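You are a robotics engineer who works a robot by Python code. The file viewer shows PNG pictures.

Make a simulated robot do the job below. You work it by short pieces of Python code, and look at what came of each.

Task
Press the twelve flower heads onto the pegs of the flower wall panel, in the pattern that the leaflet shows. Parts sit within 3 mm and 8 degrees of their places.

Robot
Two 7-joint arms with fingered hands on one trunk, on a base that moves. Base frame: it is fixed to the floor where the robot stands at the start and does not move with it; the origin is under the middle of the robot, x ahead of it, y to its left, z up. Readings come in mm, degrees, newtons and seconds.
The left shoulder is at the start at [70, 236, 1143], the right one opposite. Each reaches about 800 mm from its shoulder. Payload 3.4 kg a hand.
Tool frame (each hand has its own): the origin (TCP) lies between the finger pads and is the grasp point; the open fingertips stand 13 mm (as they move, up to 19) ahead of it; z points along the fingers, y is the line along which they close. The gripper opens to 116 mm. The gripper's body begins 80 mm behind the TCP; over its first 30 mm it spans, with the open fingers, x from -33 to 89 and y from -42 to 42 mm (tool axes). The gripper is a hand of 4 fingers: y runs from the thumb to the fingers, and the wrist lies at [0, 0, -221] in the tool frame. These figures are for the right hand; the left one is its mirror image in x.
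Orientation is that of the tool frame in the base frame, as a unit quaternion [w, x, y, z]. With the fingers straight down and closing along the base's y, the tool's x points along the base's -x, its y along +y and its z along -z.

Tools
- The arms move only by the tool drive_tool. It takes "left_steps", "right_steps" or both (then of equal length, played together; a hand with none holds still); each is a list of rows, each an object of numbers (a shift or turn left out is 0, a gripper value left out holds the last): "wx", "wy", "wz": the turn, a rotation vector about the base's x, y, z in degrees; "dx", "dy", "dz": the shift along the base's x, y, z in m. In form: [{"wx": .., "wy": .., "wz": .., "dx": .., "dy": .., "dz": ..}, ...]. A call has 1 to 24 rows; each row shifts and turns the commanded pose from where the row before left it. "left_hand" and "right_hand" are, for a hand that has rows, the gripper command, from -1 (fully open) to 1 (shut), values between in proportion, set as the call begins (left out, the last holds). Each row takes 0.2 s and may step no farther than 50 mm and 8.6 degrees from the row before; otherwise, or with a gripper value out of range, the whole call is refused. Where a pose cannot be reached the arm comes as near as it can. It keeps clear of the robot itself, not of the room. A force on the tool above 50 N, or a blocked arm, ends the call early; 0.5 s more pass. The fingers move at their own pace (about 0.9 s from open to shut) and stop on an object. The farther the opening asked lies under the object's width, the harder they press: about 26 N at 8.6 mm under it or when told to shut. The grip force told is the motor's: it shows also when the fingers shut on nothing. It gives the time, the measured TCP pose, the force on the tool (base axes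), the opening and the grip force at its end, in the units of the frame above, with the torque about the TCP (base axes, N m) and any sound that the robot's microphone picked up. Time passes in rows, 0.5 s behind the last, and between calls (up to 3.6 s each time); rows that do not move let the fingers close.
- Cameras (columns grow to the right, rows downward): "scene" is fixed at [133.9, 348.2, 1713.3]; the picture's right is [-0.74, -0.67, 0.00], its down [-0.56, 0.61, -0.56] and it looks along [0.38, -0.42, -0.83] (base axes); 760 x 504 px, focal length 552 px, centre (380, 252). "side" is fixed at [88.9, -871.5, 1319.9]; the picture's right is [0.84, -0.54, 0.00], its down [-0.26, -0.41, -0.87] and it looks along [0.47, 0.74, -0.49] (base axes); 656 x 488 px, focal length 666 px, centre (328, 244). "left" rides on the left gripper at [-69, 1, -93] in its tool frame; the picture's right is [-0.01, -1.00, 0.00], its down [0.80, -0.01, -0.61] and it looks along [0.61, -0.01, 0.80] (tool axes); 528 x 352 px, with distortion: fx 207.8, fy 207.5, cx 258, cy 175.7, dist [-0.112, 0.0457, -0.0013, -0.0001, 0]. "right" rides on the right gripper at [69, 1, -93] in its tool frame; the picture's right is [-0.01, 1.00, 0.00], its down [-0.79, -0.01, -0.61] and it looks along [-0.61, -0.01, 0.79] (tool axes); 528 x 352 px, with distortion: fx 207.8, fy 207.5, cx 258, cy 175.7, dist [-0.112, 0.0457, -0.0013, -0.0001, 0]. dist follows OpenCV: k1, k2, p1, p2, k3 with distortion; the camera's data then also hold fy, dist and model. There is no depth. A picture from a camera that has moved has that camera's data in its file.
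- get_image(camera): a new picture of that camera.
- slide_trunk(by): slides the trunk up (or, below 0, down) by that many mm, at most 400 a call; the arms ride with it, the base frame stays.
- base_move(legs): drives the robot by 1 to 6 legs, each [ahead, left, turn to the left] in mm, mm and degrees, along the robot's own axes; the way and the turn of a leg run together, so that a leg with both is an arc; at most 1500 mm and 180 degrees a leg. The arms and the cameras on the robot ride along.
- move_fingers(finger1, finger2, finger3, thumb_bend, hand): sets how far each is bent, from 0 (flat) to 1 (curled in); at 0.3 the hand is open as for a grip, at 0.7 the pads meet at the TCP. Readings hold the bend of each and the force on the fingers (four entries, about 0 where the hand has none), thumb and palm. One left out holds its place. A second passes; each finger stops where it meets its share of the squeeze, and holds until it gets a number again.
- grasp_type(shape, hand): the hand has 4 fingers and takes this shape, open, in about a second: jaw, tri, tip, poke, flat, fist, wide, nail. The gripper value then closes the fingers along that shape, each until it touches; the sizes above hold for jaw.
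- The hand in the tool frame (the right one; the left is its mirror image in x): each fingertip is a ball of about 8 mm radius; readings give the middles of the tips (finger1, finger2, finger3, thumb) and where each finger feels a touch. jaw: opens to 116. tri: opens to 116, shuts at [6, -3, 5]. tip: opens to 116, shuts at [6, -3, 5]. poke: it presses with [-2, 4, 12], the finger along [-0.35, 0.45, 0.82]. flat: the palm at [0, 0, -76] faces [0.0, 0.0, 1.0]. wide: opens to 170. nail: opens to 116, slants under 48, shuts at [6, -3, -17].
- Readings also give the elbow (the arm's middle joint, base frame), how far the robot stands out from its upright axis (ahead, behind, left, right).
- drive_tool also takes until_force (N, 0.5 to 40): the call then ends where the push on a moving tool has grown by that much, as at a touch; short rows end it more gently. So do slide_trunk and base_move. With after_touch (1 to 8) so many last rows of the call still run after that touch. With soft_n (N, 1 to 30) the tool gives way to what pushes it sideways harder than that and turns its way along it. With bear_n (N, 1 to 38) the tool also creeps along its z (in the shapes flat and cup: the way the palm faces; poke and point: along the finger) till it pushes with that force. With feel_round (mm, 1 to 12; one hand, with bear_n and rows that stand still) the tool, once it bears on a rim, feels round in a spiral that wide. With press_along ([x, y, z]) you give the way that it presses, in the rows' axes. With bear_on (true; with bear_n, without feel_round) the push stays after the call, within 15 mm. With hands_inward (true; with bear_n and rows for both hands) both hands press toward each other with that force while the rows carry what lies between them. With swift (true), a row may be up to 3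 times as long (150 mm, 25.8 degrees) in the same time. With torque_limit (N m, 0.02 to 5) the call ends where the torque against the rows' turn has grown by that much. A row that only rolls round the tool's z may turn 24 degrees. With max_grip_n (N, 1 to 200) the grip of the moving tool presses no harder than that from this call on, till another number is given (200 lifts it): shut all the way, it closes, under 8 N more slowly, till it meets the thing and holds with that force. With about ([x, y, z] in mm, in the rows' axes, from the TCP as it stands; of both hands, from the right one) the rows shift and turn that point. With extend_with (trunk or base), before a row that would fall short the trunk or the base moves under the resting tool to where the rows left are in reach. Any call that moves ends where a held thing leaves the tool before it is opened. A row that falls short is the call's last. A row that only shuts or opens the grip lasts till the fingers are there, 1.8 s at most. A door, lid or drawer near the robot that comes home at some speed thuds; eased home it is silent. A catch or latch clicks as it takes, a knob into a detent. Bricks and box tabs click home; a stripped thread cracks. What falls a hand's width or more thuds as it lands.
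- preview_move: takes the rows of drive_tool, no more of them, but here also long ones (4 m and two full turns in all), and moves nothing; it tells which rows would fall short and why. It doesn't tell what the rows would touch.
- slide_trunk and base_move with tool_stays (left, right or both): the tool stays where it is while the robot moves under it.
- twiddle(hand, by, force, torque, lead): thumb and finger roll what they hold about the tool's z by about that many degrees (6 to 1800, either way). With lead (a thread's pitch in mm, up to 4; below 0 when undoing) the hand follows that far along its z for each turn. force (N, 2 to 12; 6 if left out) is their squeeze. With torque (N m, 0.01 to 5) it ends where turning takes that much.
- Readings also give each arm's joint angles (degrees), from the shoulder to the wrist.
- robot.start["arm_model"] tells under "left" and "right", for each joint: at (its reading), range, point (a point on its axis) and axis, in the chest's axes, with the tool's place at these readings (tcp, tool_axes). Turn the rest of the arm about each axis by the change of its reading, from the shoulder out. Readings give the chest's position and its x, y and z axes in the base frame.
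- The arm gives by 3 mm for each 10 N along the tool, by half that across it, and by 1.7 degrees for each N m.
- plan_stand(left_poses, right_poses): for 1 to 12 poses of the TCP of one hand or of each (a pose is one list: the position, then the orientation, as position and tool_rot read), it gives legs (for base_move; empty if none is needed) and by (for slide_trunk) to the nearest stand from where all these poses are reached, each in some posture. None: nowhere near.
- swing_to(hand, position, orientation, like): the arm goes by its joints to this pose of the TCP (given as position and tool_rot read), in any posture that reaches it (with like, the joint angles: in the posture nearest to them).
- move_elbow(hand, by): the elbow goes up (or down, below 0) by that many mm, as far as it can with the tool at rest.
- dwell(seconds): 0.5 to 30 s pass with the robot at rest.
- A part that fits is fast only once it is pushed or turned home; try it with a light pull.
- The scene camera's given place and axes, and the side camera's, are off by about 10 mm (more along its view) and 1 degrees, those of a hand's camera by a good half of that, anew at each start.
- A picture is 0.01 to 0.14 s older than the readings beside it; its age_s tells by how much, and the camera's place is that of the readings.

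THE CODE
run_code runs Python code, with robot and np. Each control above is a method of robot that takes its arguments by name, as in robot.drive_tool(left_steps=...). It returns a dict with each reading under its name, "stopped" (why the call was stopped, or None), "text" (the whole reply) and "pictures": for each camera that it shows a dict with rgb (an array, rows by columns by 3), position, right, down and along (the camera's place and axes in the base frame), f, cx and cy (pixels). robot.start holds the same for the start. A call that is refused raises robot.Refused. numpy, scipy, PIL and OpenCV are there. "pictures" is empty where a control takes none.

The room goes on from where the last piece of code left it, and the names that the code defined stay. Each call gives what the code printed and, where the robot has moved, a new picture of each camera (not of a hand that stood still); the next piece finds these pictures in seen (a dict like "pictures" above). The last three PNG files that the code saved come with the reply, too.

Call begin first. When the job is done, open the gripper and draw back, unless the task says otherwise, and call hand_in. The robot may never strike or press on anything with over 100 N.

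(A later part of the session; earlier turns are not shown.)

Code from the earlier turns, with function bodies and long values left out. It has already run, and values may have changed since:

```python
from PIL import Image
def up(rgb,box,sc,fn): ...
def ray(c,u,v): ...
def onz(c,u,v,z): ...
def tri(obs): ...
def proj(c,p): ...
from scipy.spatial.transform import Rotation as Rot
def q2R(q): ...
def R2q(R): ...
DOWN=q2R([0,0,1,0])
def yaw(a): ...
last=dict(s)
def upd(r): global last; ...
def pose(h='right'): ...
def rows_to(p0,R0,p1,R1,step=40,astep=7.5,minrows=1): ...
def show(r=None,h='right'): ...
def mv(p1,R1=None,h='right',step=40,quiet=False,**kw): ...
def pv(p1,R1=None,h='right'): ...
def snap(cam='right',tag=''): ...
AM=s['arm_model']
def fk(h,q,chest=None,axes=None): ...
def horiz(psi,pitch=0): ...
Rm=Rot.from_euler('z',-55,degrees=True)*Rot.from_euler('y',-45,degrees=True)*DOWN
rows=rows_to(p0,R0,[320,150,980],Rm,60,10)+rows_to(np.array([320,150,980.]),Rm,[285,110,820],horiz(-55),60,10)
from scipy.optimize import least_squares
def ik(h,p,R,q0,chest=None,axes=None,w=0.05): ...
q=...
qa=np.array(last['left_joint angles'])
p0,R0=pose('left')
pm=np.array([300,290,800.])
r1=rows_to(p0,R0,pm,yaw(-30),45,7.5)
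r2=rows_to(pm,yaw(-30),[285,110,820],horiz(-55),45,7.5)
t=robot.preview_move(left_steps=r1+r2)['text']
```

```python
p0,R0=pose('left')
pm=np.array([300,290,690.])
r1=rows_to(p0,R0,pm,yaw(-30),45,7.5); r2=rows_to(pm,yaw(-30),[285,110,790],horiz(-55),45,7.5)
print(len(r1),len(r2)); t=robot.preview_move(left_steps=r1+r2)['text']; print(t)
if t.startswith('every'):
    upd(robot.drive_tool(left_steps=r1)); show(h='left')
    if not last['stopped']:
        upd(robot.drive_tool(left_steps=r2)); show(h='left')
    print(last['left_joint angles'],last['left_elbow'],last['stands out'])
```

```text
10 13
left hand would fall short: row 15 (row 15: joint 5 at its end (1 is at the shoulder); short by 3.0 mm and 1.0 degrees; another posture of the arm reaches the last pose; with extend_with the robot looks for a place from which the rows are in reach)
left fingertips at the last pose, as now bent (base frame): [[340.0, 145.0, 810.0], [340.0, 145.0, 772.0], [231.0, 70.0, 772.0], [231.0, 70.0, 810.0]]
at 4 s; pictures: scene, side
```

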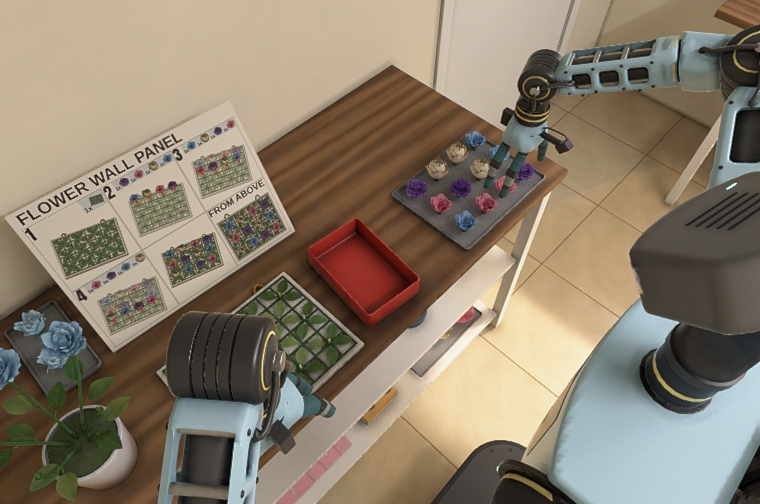

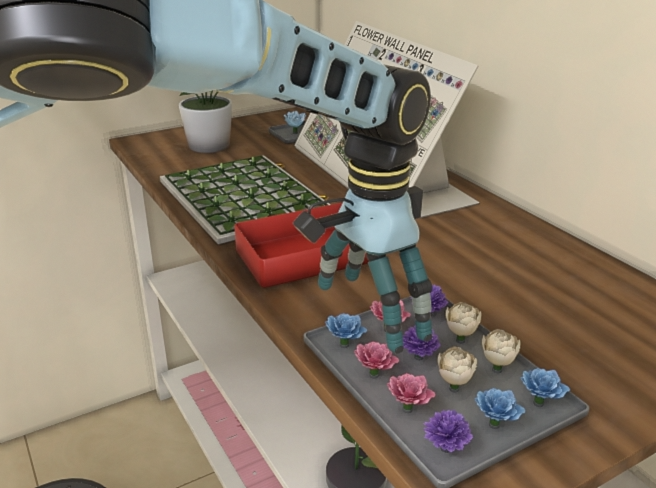

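```python
upd(robot.drive_tool(left_steps=r1)); show(h='left')
if not last['stopped']:
    upd(robot.drive_tool(left_steps=r2)); show(h='left')
print(last['left_joint angles'],last['left_elbow'],last['stands out'],last['chest position'])
```

```text
left t 6.8 p [299.7 288.3 692.6] rot [ -0.1   0.  -30. ] F [1.0, -0.2, 0.5] T [0.01, -0.03, -0.01] w 116.2 g 0.1 stop None
left t 12.3 p [282.8 110.7 790.3] rot [-42.9 -82.3 -43.1] F [0.9, -0.3, 0.1] T [-0.02, -0.03, -0.01] w 116.2 g 0.0 stop None
[-21.7, 64.1, -49.1, 113.2, -153.2, -40.3, -94.9] [35.3, 473.4, 1007.2] [492.0, 263.0, 547.0, 539.0] [1.8, -1.3, 1142.9]
at 12 s; pictures: scene, left, side
```

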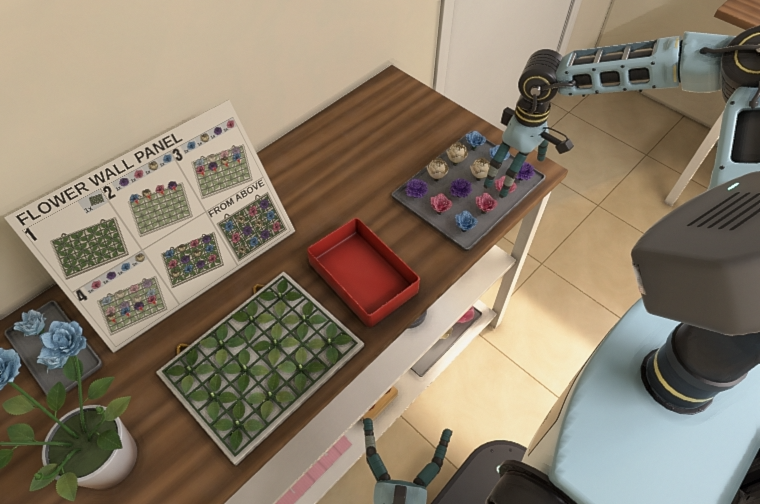

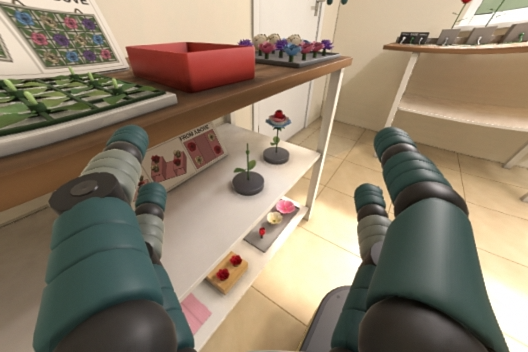

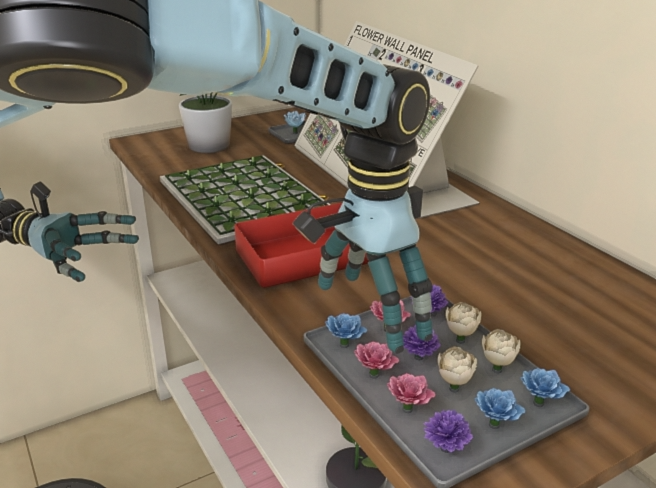

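```python
A30=Rot.from_euler('z',30,degrees=True); ch=[143,76,1143]
for p in ([612,-505,800],[475,-505,800],[475,-297,800],[612,-297,800],[650,310,805],[490,310,805],[490,75,805],[650,75,805],[650,310,880],[490,75,900],[600,-100,900]):
    q,e=ik('right',np.array(p,float),DOWN,[20,80,-30,90,-70,80,90],ch,A30); print(p,q,round(e,1),fk('right',q,ch,A30)[2][3])
mv([380,-400,980],DOWN)
upd(robot.base_move(legs=[[0,0,30]])); print(last['text'][:200]); print(last['robot x, y, heading'],last['stopped'])
```

```text
[612, -505, 800] [ 30.9 109.1 -94.3  63.9 -36.   50.5  53.2] 0.2 [ 422.8 -342.2 1196.5]
[475, -505, 800] [  56.4  132.2 -115.3   87.5  -55.3   45.    55. ] 0.1 [ 303.5 -355.7 1224.5]
[475, -297, 800] [ 17.  135.5 -90.8 132.9 -81.4  16.8 110.5] 0.2 [ 379.5 -302.9 1310.9]
[612, -297, 800] [ 19.4 120.2 -71.5 110.3 -69.4  37.9 105.9] 0.1 [ 417.8 -324.4 1254.8]
[650, 310, 805] [  63.     6.8  -64.1   56.8 -124.2   92.2  163.1] 0.1 [ 539.    25.9 1030.7]
[490, 310, 805] [  31.    -5.1  -44.4   88.8 -159.8  112.   169. ] 10.5 [433.   23.4 922.6]
[490, 75, 805] [   1.4   37.7  -27.5  137.4 -142.2  112.   169. ] 9.1 [ 424.1 -213.8  920.2]
[650, 75, 805] [  36.1   51.3  -45.3  107.1 -119.6   96.7  161.2] 0.1 [ 528.7 -204.  1005.1]
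[650, 310, 880] [  69.4    8.5  -62.3   62.3 -119.7  100.5  165.9] 0.1 [ 552.8   23.9 1060.1]
[490, 75, 900] [ 136.3   52.2 -144.   132.2  -65.8   61.4  169. ] 54.4 [ 543.7 -200.9 1259. ]
[600, -100, 900] [ 26.  112.9 -40.  133.3 -82.4  67.5 149.1] 0.1 [ 431.  -327.4 1233.9]
right t 14.3 p [ 381.  -401.6  980.6] rot [-0.3 -0.1  0. ] F [0.3, -1.0, -0.5] T [0.03, 0.0, 0.01] w 116.0 g 0.0 stop None
clock: 16.1
left_position: [187.9, 237.8, 790.9]
left_tool_rot: [0.69, 0.152, 0.691, -0.152]
left_force: [0.1, -1.4, 0.5]
left_ft_torque: [-0.02, 0.01, -0.03]
left_width: 116.2
left_grip_force: 0.1
le
[-1.5, -0.2, 30.2] None
at 16 s; pictures: scene, right, left, side
```

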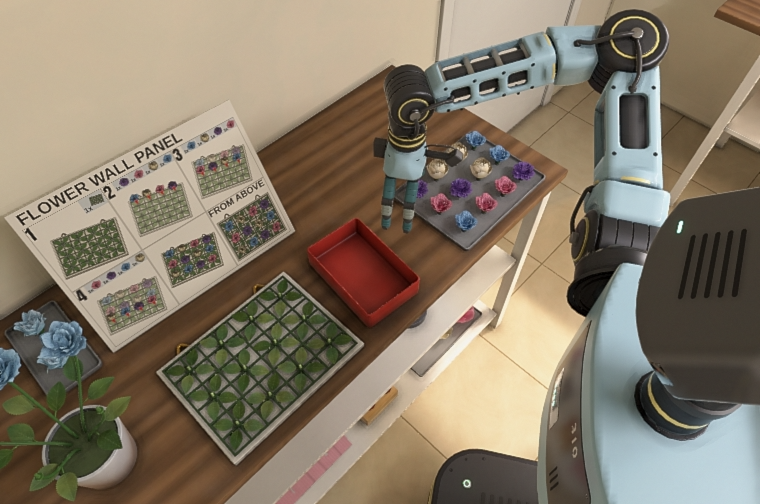

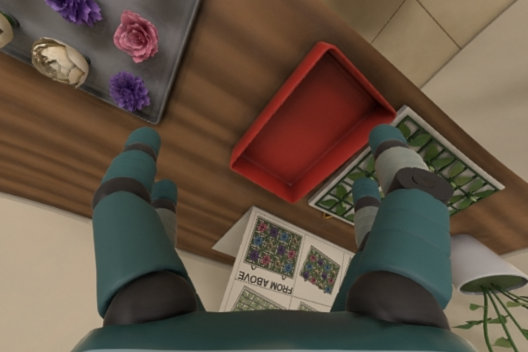

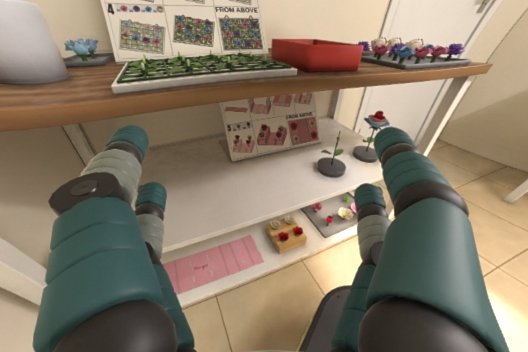

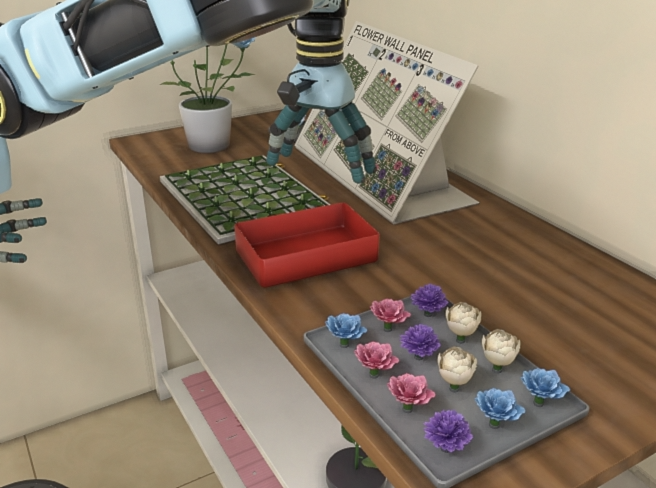

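```python
upd(robot.base_move(legs=[[150,-5,0]])); print(last['robot x, y, heading'],last['stopped'],last['chest position']); show(); show(h='left')
print(last['right_joint angles'],last['stands out'])
Rl=Rot.from_euler('z',20,degrees=True)*Rot.from_euler('y',-25,degrees=True)*DOWN
pv([690,40,900],Rl)
```

```text
[125.7, 73.3, 30.2] None [131.7, 69.9, 1142.4]
right t 18.1 p [661.9 -85.6 981.7] rot [-0.2 -0.2 30.3] F [-0.1, -0.2, 0.4] T [-0.04, 0.0, 0.02] w 116.0 g 0.0 stop None
left t 18.1 p [319.5 306.9 792.3] rot [-19.5 -88.4 -19.6] F [0.1, -0.4, -0.3] T [-0.02, 0.01, -0.02] w 116.2 g 0.0 stop None
[3.4, 114.1, -5.3, 116.0, -69.1, 78.2, 112.0] [427.0, 263.0, 547.0, 560.0]
every row is in reach
right fingertips at the last pose, as now bent (base frame): [[654.0, 98.0, 886.0], [687.0, 109.0, 902.0], [732.0, -15.0, 902.0], [699.0, -27.0, 886.0]]
at 18 s; pictures: scene, right, left, side
```

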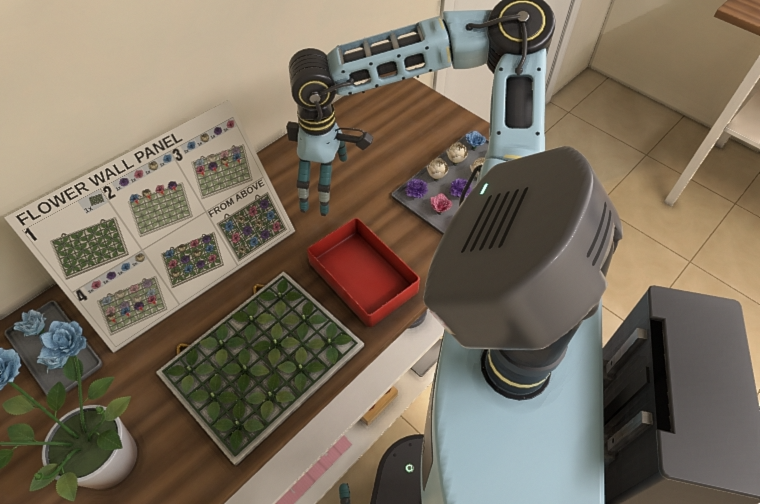

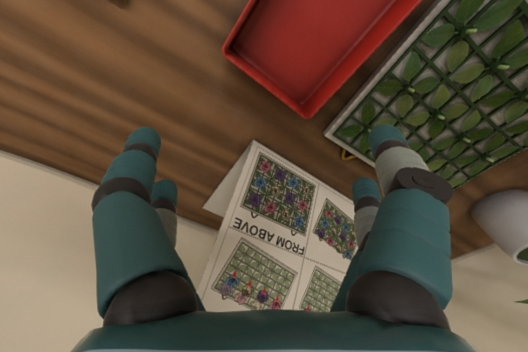

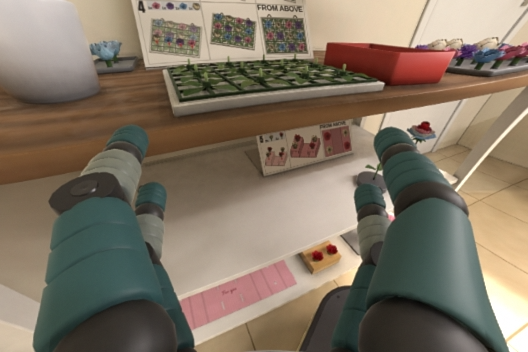

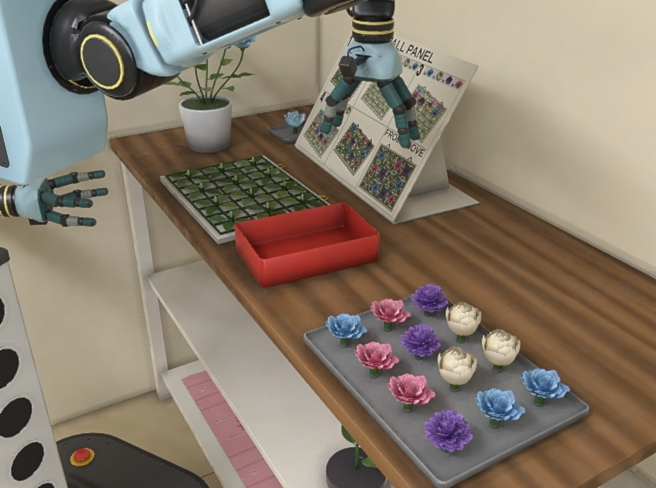

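```python
mv([700,25,885],Rot.from_euler('y',-8,degrees=True)*DOWN)
c=snap(); print(last['right_joint angles'])
im=Image.fromarray(c['rgb']).rotate(180); im.crop((130,60,410,260)).resize((1260,900),Image.LANCZOS).save('a.png')
```

```text
right t 19.9 p [698.   25.8 882.4] rot [ 0.  -7.9 -0.3] F [0.2, -0.6, 0.9] T [-0.02, 0.0, -0.03] w 116.0 g 0.1 stop None
[-40.4, 134.4, 18.1, 109.7, -73.4, 50.0, 160.1]
at 20 s; pictures: scene, right, left, side, a.png
```

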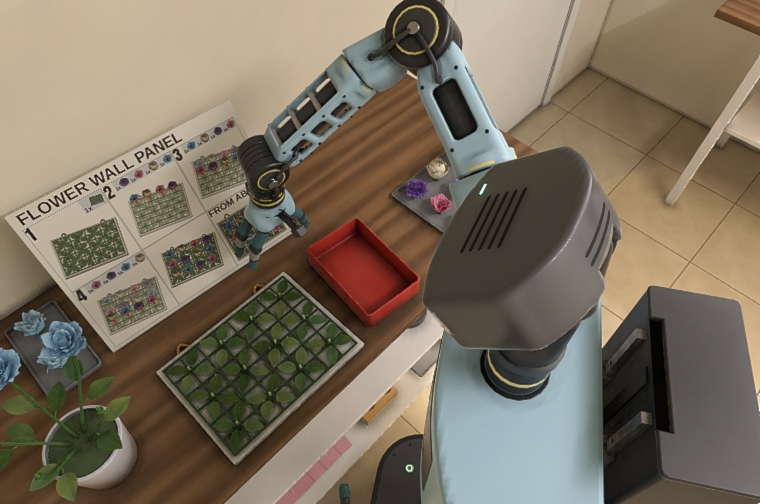

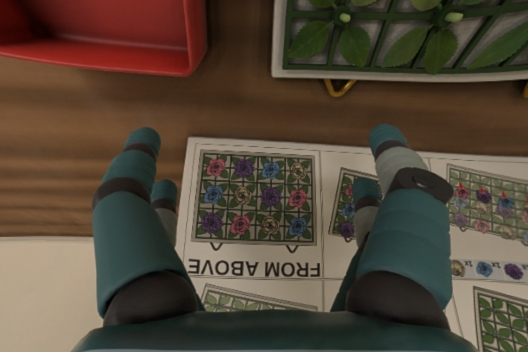

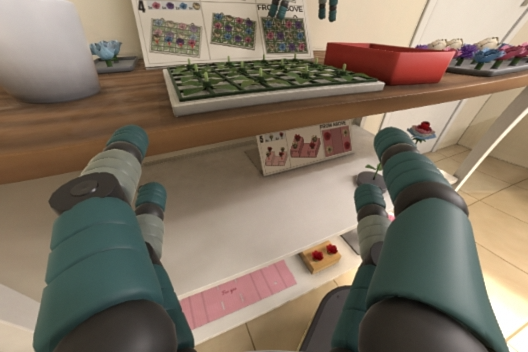

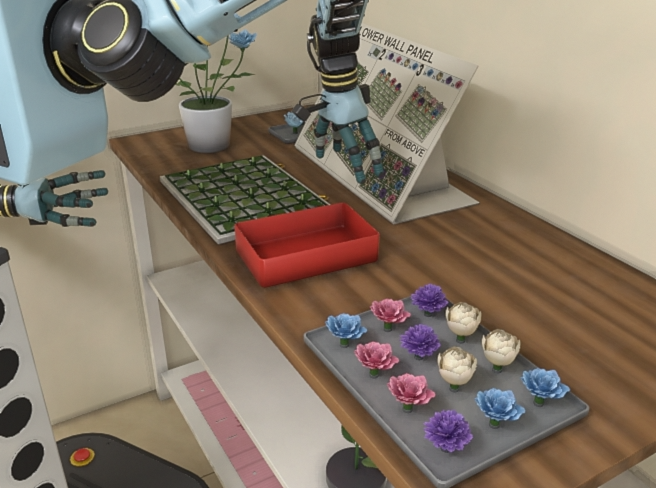

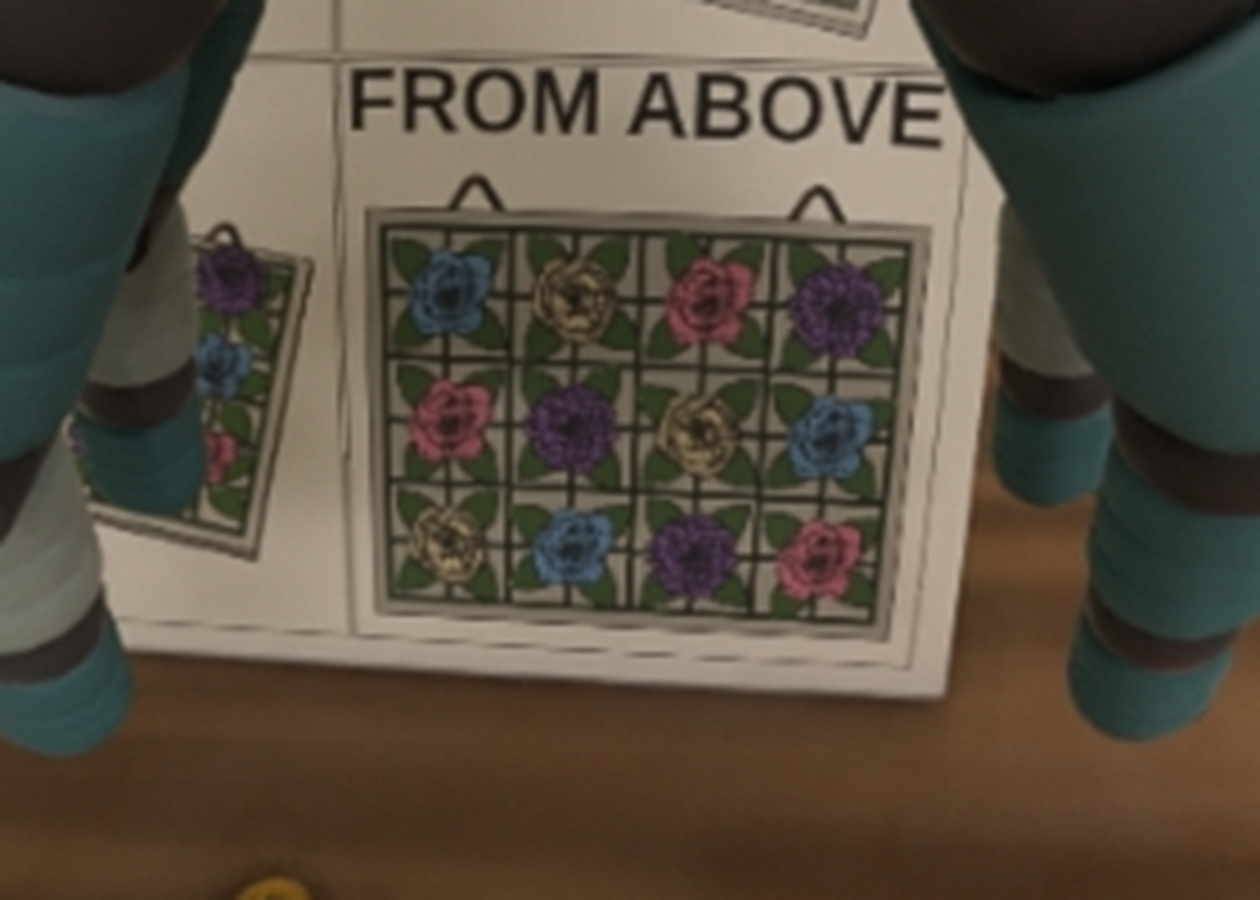

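```python
mv([600,110,890],yaw(30),quiet=True)
cal=[]
def view(p,R,cam='right'):
    mv(p,R,quiet=True)
    upd(robot.dwell(seconds=0.5))
    c=snap(cam); show(); print('   j',last['right_joint angles'],last['chest position']); return c
cal.append(view([570,130,860],yaw(90)))
up(cal[-1]['rgb'],(0,0,528,352),2.5,'a.png')
```

```text
right t 24.6 p [571.1 128.1 860.7] rot [ 0.  -0.1 89.5] F [-0.5, 0.4, -0.1] T [0.01, -0.01, -0.02] w 116.0 g 0.1 stop None
   j [-56.4, 143.1, 40.3, 117.4, -76.1, 54.7, 94.9] [132.2, 71.7, 1144.3]
at 25 s; pictures: scene, right, left, side, a.png
```

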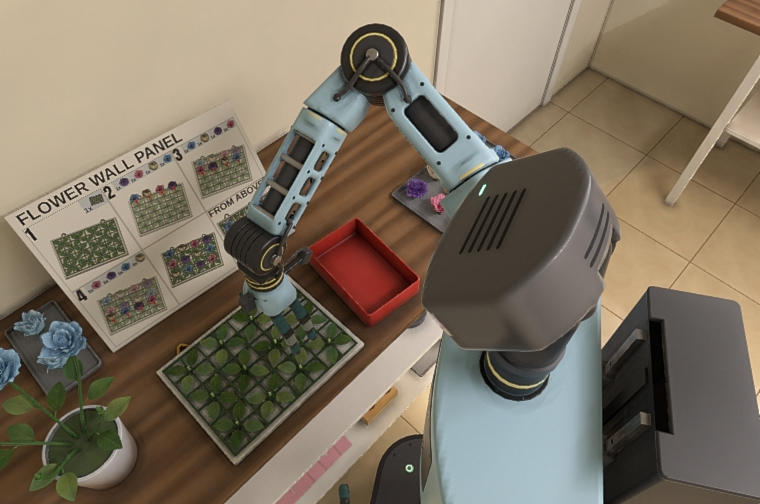

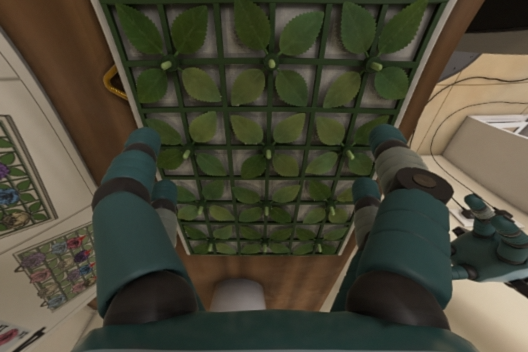

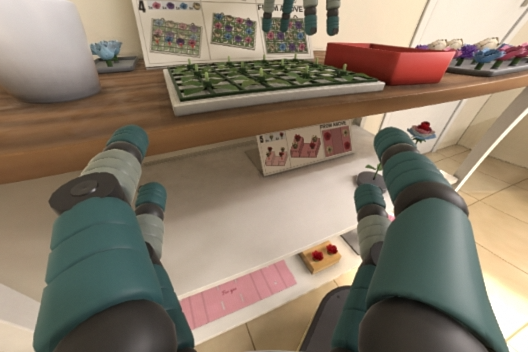

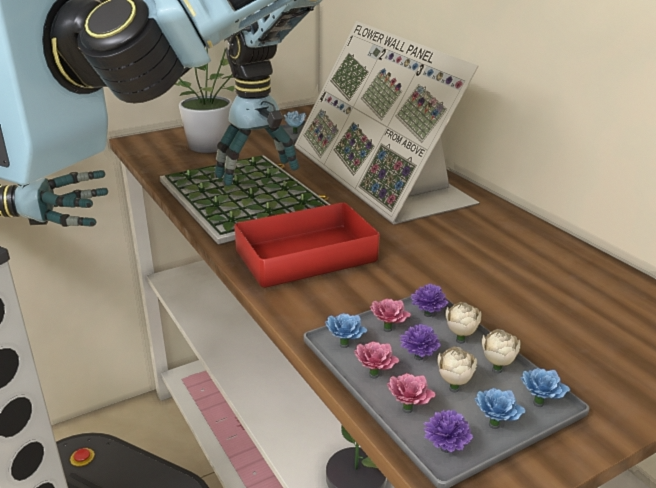

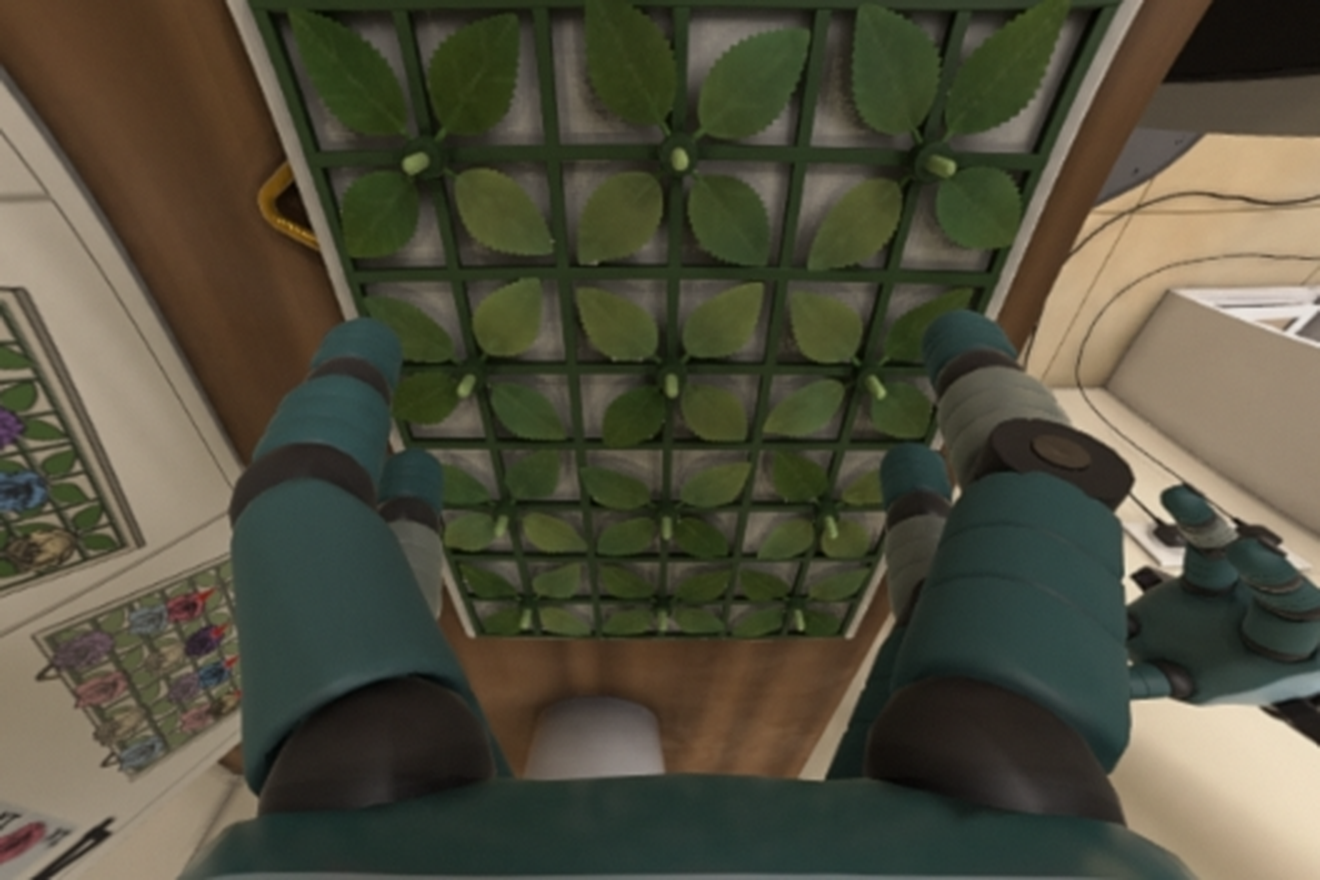

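```python
print(last['right_elbow'])
upd(robot.move_elbow(hand='right',by=-170)); show(); print(last['right_elbow'],last['right_joint angles'])
cal.append(view([570,130,860],yaw(90)))
cal.append(view([570,200,845],yaw(90)))
cal.append(view([570,260,835],yaw(90)))
```

```text
[560.9, -126.0, 1253.5]
right t 25.5 p [571.3 127.7 860.6] rot [-0.1  0.  89.5] F [-0.6, 0.0, -0.8] T [-0.02, -0.02, 0.04] w 116.0 g 0.0 stop None
[570.9, -144.9, 1214.9] [-65.7, 136.4, 51.2, 117.3, -83.5, 63.4, 96.8]
right t 26.7 p [571.  130.8 860.1] rot [ 0.4 -0.  90.5] F [-0.7, -0.6, -0.3] T [-0.03, 0.01, 0.01] w 116.0 g 0.1 stop None
   j [-65.9, 136.6, 51.4, 117.1, -83.2, 63.1, 95.9] [133.2, 72.2, 1145.1]
right t 28.2 p [568.9 170.5 852.7] rot [ 0.1 -0.  90.1] F [-0.7, -0.5, 0.1] T [0.0, -0.01, 0.0] w 116.0 g 0.0 stop None
   j [-67.2, 146.4, 51.1, 110.2, -79.3, 60.0, 97.2] [132.8, 71.9, 1144.9]
right t 29.0 p [569.  170.2 852.5] rot [ 0.1 -0.  90.1] F [0.1, -0.2, -0.3] T [0.0, 0.02, 0.04] w 116.0 g 0.0 stop None
   j [-67.2, 146.4, 51.1, 110.1, -79.3, 60.0, 97.2] [132.8, 72.1, 1144.9]
at 29 s; pictures: scene, right, left, side
```

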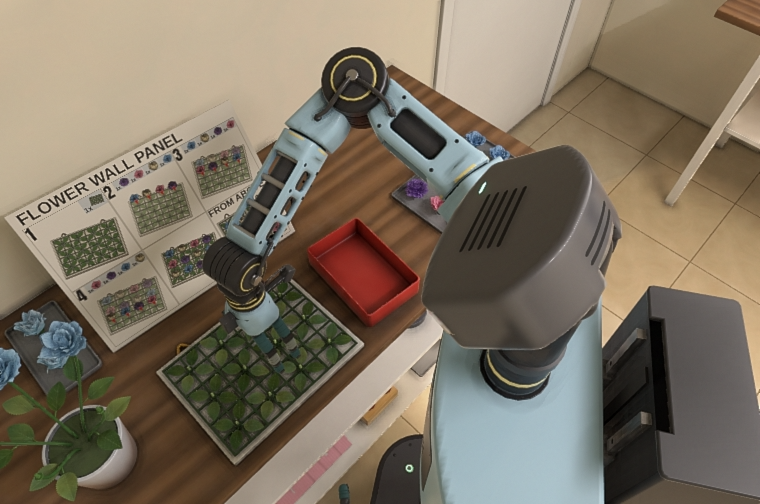

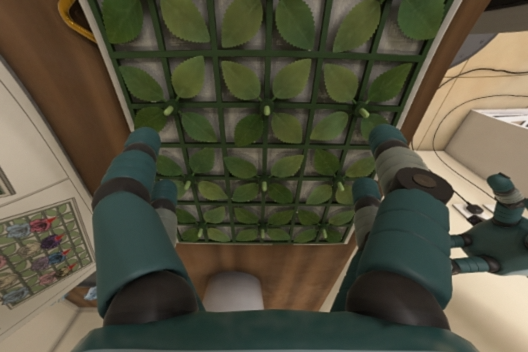

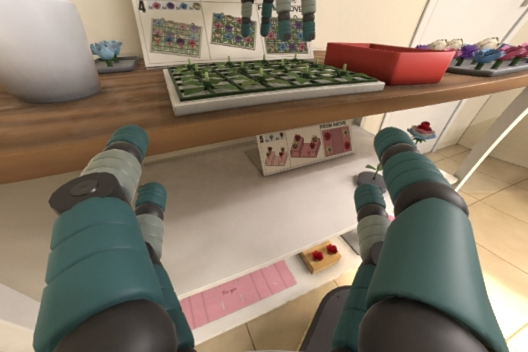

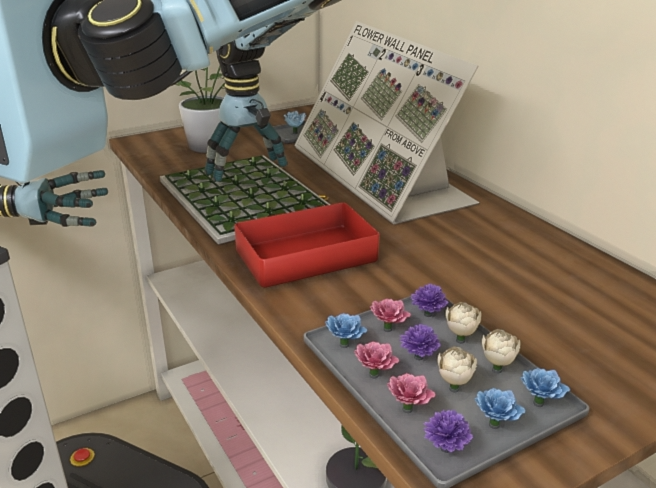

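```python
def ike(p,R,ez,q0,h='right'):
    rg=np.array(AM[h]['range']); q0=np.clip(np.array(q0,float),rg[:,0]+3.1,rg[:,1]-3.1)
    def f(q):
        pp,RR,pts=fk(h,q)
        return np.r_[pp-p,200*(RR*R.inv()).as_rotvec(),0.05*(pts[3][2]-ez)]
    r=least_squares(f,q0,bounds=(rg[:,0]+3,rg[:,1]-3))
    return r.x,np.linalg.norm(r.fun[:6]),fk(h,r.x)[2][3]
for ez in (1020,1090):
  q=[30,40,-45,100,-120,90,70]
  for p in ([645,300,805],[490,300,805],[490,75,805],[645,75,805],[570,130,880],[600,-100,890],[612,-297,800],[475,-297,800],[475,-505,800],[612,-505,800],[612,-505,870]):
    q,e,el=ike(np.array(p,float),yaw(90),ez,q); print(p,q,round(e,1),el)
  print()
```

```text
[645, 300, 805] [  59.6    6.3  -57.3   57.6 -130.6   94.7   70.6] 0.0 [ 523.5   20.5 1020. ]
[490, 300, 805] [  61.4   12.3  -78.5   89.  -118.    93.8  103.1] 0.0 [ 534.1   -1.6 1020. ]
[490, 75, 805] [  37.    57.6  -62.5  134.7 -121.9   94.1   99.2] 0.0 [ 514.7 -228.8 1020. ]
[645, 75, 805] [  41.2   52.8  -51.4  105.4 -116.9   93.7   72.1] 0.0 [ 527.5 -206.2 1020. ]
[570, 130, 880] [  48.8   44.4  -52.2  117.7 -112.9  107.7   90.2] 0.0 [ 544.4 -162.6 1020. ]
[600, -100, 890] [ -22.6   59.8   28.1  130.9 -110.1  109.4   54.4] 0.0 [ 409.5 -319.7 1020. ]
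[612, -297, 800] [ -49.8   45.9   52.2  108.6 -117.2   92.8   13.2] 0.0 [ 310.4 -341.4 1020. ]
[475, -297, 800] [ -63.    16.8   61.5  132.  -122.    93.6    4.6] 0.0 [ 170.2 -297.  1017.9]
[475, -505, 800] [ -57.6   29.3   77.3   87.2 -118.    92.8  -30.9] 0.0 [ 227.3 -327.4 1020. ]
[612, -505, 800] [ -36.4   52.1   65.    62.4 -126.1   93.5  -29.2] 0.0 [ 358.1 -336.3 1020. ]
[612, -505, 870] [ -30.6   53.1   75.    67.7 -135.5  107.5  -31.5] 0.0 [ 370.4 -333.5 1020. ]

[645, 300, 805] [ 78.7  11.2 -94.4  57.6 -95.8  78.5  77.6] 0.0 [ 553.2   16.3 1090. ]
[490, 300, 805] [  79.1   12.7  -98.6   89.  -100.6   78.9  108.3] 0.0 [ 556.3    9.3 1090. ]
[490, 75, 805] [  70.4   60.9  -96.7  134.7 -113.7   80.1  106.6] 0.0 [ 549.6 -217.2 1090. ]
[645, 75, 805] [  69.6   59.1  -86.5  105.4 -103.9   79.2   77.5] 0.0 [ 553.6 -208.8 1090. ]
[570, 130, 880] [  71.2   51.5  -77.4  117.7 -101.3   93.2   94.7] 0.0 [ 566.6 -174.6 1090. ]
[600, -100, 890] [ 133.2  106.9 -135.2  130.9 -100.7   95.1   58.4] 0.0 [ 417.4 -343.2 1090. ]
[612, -297, 800] [ 108.2  124.4 -121.3  108.6 -104.9   78.4   18.7] 0.0 [ 323.  -365.7 1090. ]
[475, -297, 800] [  76.3  144.  -113.9  131.9 -103.7   59.2   19.4] 0.9 [ 224.8 -355.8 1183.2]
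[475, -505, 800] [  96.7  144.  -110.7   87.1  -94.7   73.1  -25.1] 0.2 [ 225.  -356.5 1111.9]
[612, -505, 800] [ 112.9  119.1 -118.9   62.4  -95.8   77.5  -23.1] 0.0 [ 351.3 -362.6 1090. ]
[612, -505, 870] [ 114.5  121.6 -104.3   67.7 -104.2   91.6  -22.3] 0.0 [ 341.8 -364.  1090. ]
at 29 s; pictures: none, as the robot has not moved
```

```python
mv([570,130,920],yaw(90)); mv([600,-150,960],yaw(90)); qa=np.array(last['right_joint angles']); print(qa,last['right_elbow'])
q,e,el=ike(np.array([600,-150,960.]),yaw(90),1180,[110,100,-110,120,-100,90,60]); print(q,e,el)
for t in np.linspace(0,1,9):
    p,R,pts=fk('right',qa+(q-qa)*t); print(round(t,2),p,'wrist',pts[5],'elbow',pts[3])
```

```text
right t 30.0 p [572.5 130.2 918.7] rot [ 0.1 -0.1 90.1] F [0.3, 0.1, -0.8] T [0.01, 0.01, -0.01] w 116.0 g 0.0 stop None
right t 32.2 p [ 599.  -151.3  962. ] rot [ 0.3 -0.4 90.2] F [-0.9, 0.0, -0.2] T [-0.01, 0.02, -0.02] w 116.0 g 0.1 stop None
[-41.   64.6  59.4 130.6 -94.8 113.4  49.8] [396.1, -346.8, 1066.9]
[ 71.3 111.9 -67.7 129.6 -81.5  89.5  49.1] 1.8541576666361213e-12 [ 379.9 -360.9 1180. ]
0.0 [ 595.2 -150.2  962.3] wrist [ 594.8 -151.9 1183.8] elbow [ 393.2 -346.4 1063.6]
0.12 [ 602.  -100.7  964.2] wrist [ 599.9 -109.2 1185.5] elbow [ 428.5 -333.7 1070.8]
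0.25 [604.  -68.5 968.5] wrist [ 599.2  -74.8 1189.9] elbow [ 454.7 -323.7 1089.4]
0.38 [605.2 -54.6 972.3] wrist [ 596.6  -52.8 1193.6] elbow [ 469.4 -318.4 1114.9]
0.5 [607.9 -57.7 974.9] wrist [ 595.6  -45.6 1195.8] elbow [ 471.5 -318.9 1142.5]
0.62 [611.1 -74.5 976.4] wrist [ 597.4  -53.7 1196.5] elbow [ 461.4 -324.9 1167. ]
0.75 [ 612.4 -100.1  976. ] wrist [ 600.6  -76.2 1195.9] elbow [ 440.7 -335.5 1183.7]
0.88 [ 609.  -127.9  971.3] wrist [ 602.3 -110.1 1192. ] elbow [ 412.2 -348.4 1188.9]
1.0 [ 600. -150.  960.] wrist [ 600.  -150.  1181.5] elbow [ 379.9 -360.9 1180. ]
at 32 s; pictures: scene, right, left, side
```

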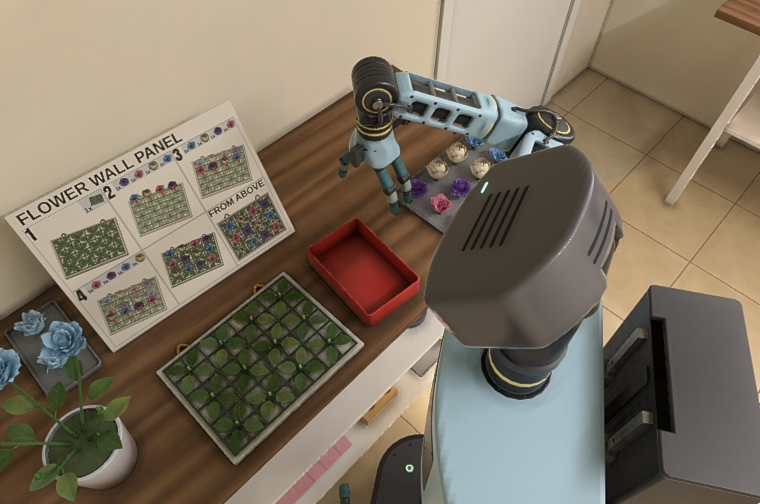

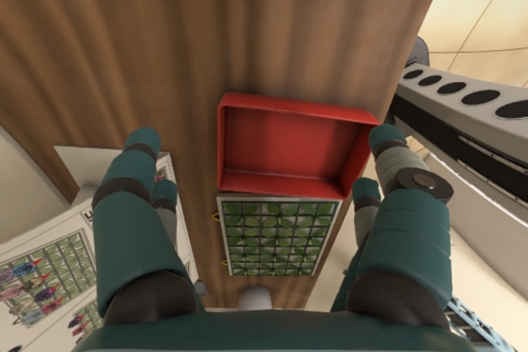

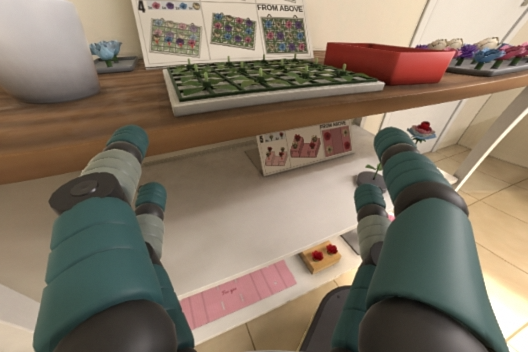

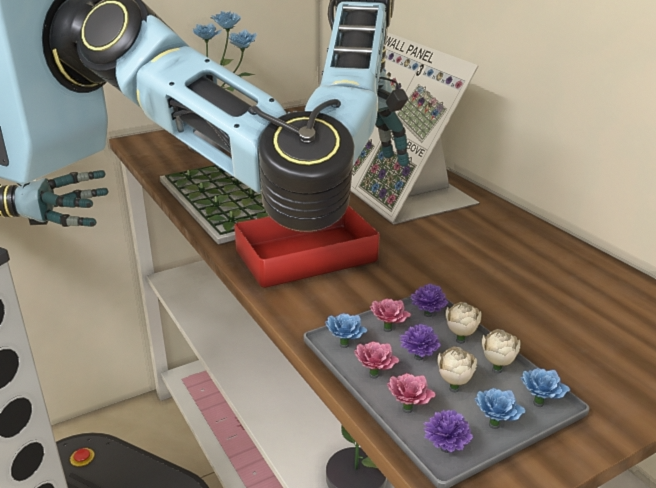

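```python
q,e,el=ike(np.array([600,-150,960.]),yaw(90),1165,[90,100,-85,129,-85,90,50]); print(q,e,el)
upd(robot.swing_to(hand='right',position=[600,-150,960],orientation=R2q(yaw(90)),like=[float(x) for x in q])); show(); print(last['right_joint angles'])
def mv(p1,R1=None,h='right',step=40,quiet=False,tol=8,**kw):
    p0,R0=pose(h)
    if R1 is None: R1=R0
    rows=rows_to(p0,R0,p1,R1,step)
    for i in range(0,len(rows),24):
        r=upd(robot.drive_tool(**{h+'_steps':rows[i:i+24]},**kw))
        if r['stopped']: break
    if not quiet or r['stopped']: show(r,h)
    err=np.linalg.norm(pose(h)[0]-np.array(p1))
    if (r['stopped'] or err>tol) and 'until_force' not in kw:
        print(r['text']); raise RuntimeError('move short %.1f'%err)
    return r
mv([590,100,900],yaw(90),quiet=True)
cal.append(view([570,130,860],yaw(90)))
cal.append(view([570,200,845],yaw(90)))
cal.append(view([570,260,835],yaw(90)))
```

```text
[ 79.9 110.8 -74.4 129.6 -83.3  92.5  49.5] 4.176622935516461e-12 [ 381.6 -362.  1165. ]
right t 35.7 p [ 600.9 -150.3  960.2] rot [-0.  -0.  90.2] F [0.6, 0.1, -0.7] T [0.02, 0.0, -0.02] w 116.0 g 0.0 stop None
[74.6, 111.8, -69.3, 130.2, -81.6, 91.3, 49.5]
right t 39.1 p [571.6 128.1 860.9] rot [ 0.  -0.5 89.7] F [0.0, 0.6, 0.1] T [0.02, -0.03, -0.01] w 116.0 g 0.1 stop None
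   j [67.8, 51.4, -77.1, 117.6, -104.6, 91.9, 94.9] [132.6, 70.1, 1145.0]
right t 40.5 p [567.6 198.4 844.9] rot [-0.   0.5 90.2] F [0.2, 0.4, 0.4] T [0.0, -0.01, 0.05] w 116.0 g 0.1 stop None
   j [69.9, 36.2, -80.3, 104.2, -106.0, 91.7, 96.3] [131.8, 71.0, 1143.4]
right t 42.0 p [571.4 260.7 838. ] rot [-0.  -0.  90.3] F [0.5, 0.3, 0.4] T [0.02, 0.0, -0.01] w 116.0 g 0.0 stop None
   j [71.1, 23.4, -81.2, 89.5, -107.5, 90.8, 94.6] [133.5, 71.7, 1143.3]
at 42 s; pictures: scene, right, left, side
```

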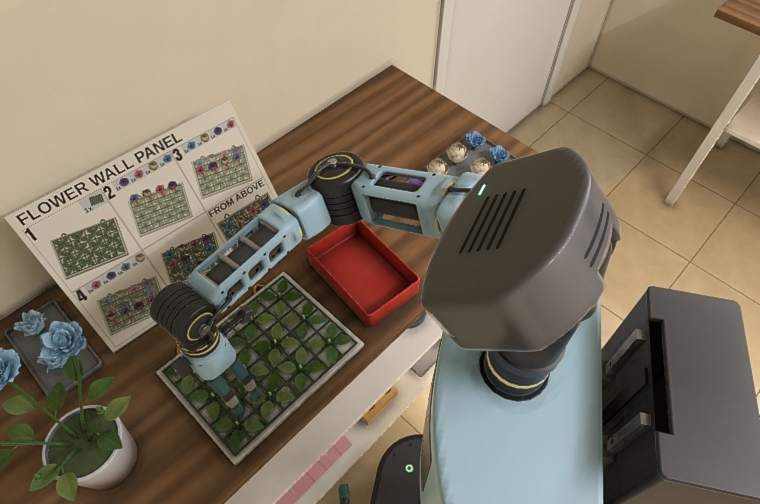

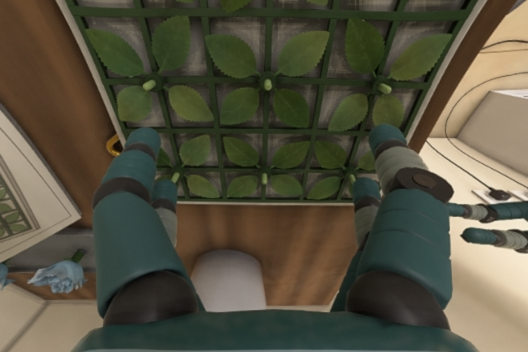

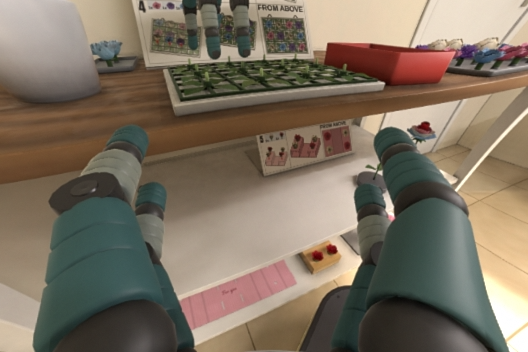

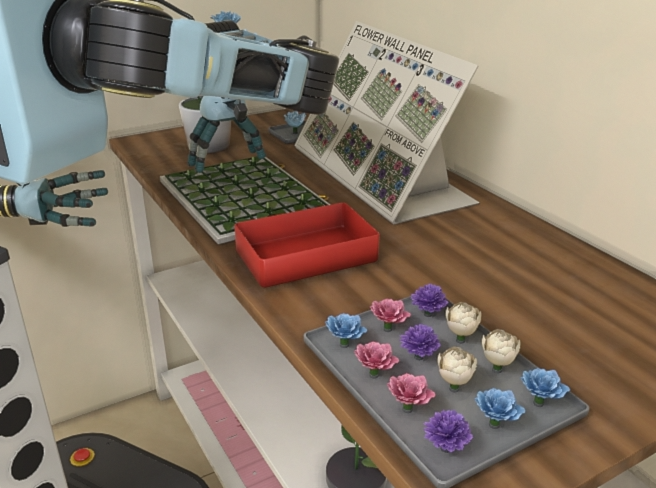

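```python
for p,a in [([570,230,850],135),([560,200,850],180),([600,120,840],180),([560,130,850],225),([570,150,850],270),([520,130,840],160),([560,130,850],110),([600,170,850],50),([600,190,845],22)]:
    cal.append(view(p,yaw(a)))
mv([590,130,880],yaw(90))
print(len(cal))
W=Image.new('RGB',(528*3,352*3))
for i,c in enumerate(cal[-9:]): W.paste(Image.fromarray(c['rgb']),(528*(i%3),352*(i//3)))
W.save('a.png')
```

```text
right t 44.2 p [570.8 230.8 846.5] rot [ -0.   -0.4 134.6] F [0.9, 0.1, -0.2] T [0.01, 0.01, 0.02] w 116.0 g 0.0 stop None
   j [73.5, 30.2, -83.2, 97.3, -104.4, 89.8, 51.8] [133.5, 71.6, 1143.3]
right t 46.7 p [560.5 200.7 849.5] rot [  0.4   0.2 180. ] F [0.0, 0.3, -0.1] T [0.02, -0.05, -0.03] w 116.0 g 0.0 stop None
   j [75.0, 36.5, -85.6, 105.7, -102.6, 88.8, 8.9] [133.5, 71.4, 1143.3]
right t 48.3 p [600.1 122.4 839.5] rot [   0.2   -0.5 -180. ] F [-1.2, 0.0, 0.2] T [0.01, -0.03, -0.01] w 116.0 g 0.0 stop None
   j [72.9, 52.6, -85.3, 111.9, -103.0, 85.7, -0.6] [133.8, 70.1, 1143.9]
right t 50.7 p [559.2 127.4 850.8] rot [  -0.3    0.4 -135. ] F [-0.3, 0.1, 0.7] T [0.0, 0.0, 0.0] w 116.0 g 0.0 stop None
   j [76.0, 52.3, -88.0, 119.0, -101.5, 85.8, -37.9] [133.7, 70.2, 1143.5]
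right t 53.0 p [571.3 150.1 851.3] rot [  0.1   0.  -90. ] F [-0.1, 1.0, -0.5] T [-0.03, -0.01, 0.01] w 116.0 g 0.2 stop None
   j [77.8, 47.4, -89.1, 113.5, -100.9, 85.8, -83.4] [132.5, 71.3, 1144.1]
right t 57.0 p [519.  130.5 838.1] rot [ -0.2  -0.  160.4] F [-0.5, 0.6, 0.3] T [0.01, -0.03, 0.0] w 116.0 g 0.0 stop None
   j [70.7, 50.1, -85.6, 124.9, -106.1, 88.5, 34.4] [132.9, 70.9, 1139.0]
right t 59.4 p [561.7 130.1 850.2] rot [  0.4  -0.1 109.9] F [-0.5, -0.7, 0.3] T [0.01, 0.0, -0.01] w 116.0 g 0.0 stop None
   j [69.0, 51.3, -79.5, 118.8, -104.2, 90.6, 76.5] [133.0, 70.9, 1139.0]
right t 62.0 p [599.1 170.7 849.7] rot [ 0.   0.5 50.1] F [-0.4, -0.6, 0.5] T [0.01, 0.04, -0.02] w 116.0 g 0.0 stop None
   j [69.4, 42.0, -76.8, 104.2, -104.7, 93.0, 130.1] [133.2, 71.9, 1136.6]
right t 63.9 p [600.3 191.2 845.6] rot [-0.2 -0.2 21.8] F [-0.1, -0.2, 0.5] T [-0.03, 0.0, 0.03] w 116.0 g 0.0 stop None
   j [67.9, 37.6, -75.3, 100.7, -107.4, 94.0, 158.6] [133.2, 71.9, 1136.6]
right t 66.3 p [589.8 129.9 878.3] rot [-0.   0.1 90.2] F [0.1, 0.2, -0.7] T [-0.02, -0.03, 0.02] w 116.0 g 0.1 stop None
16
at 66 s; pictures: scene, right, left, side, a.png
```

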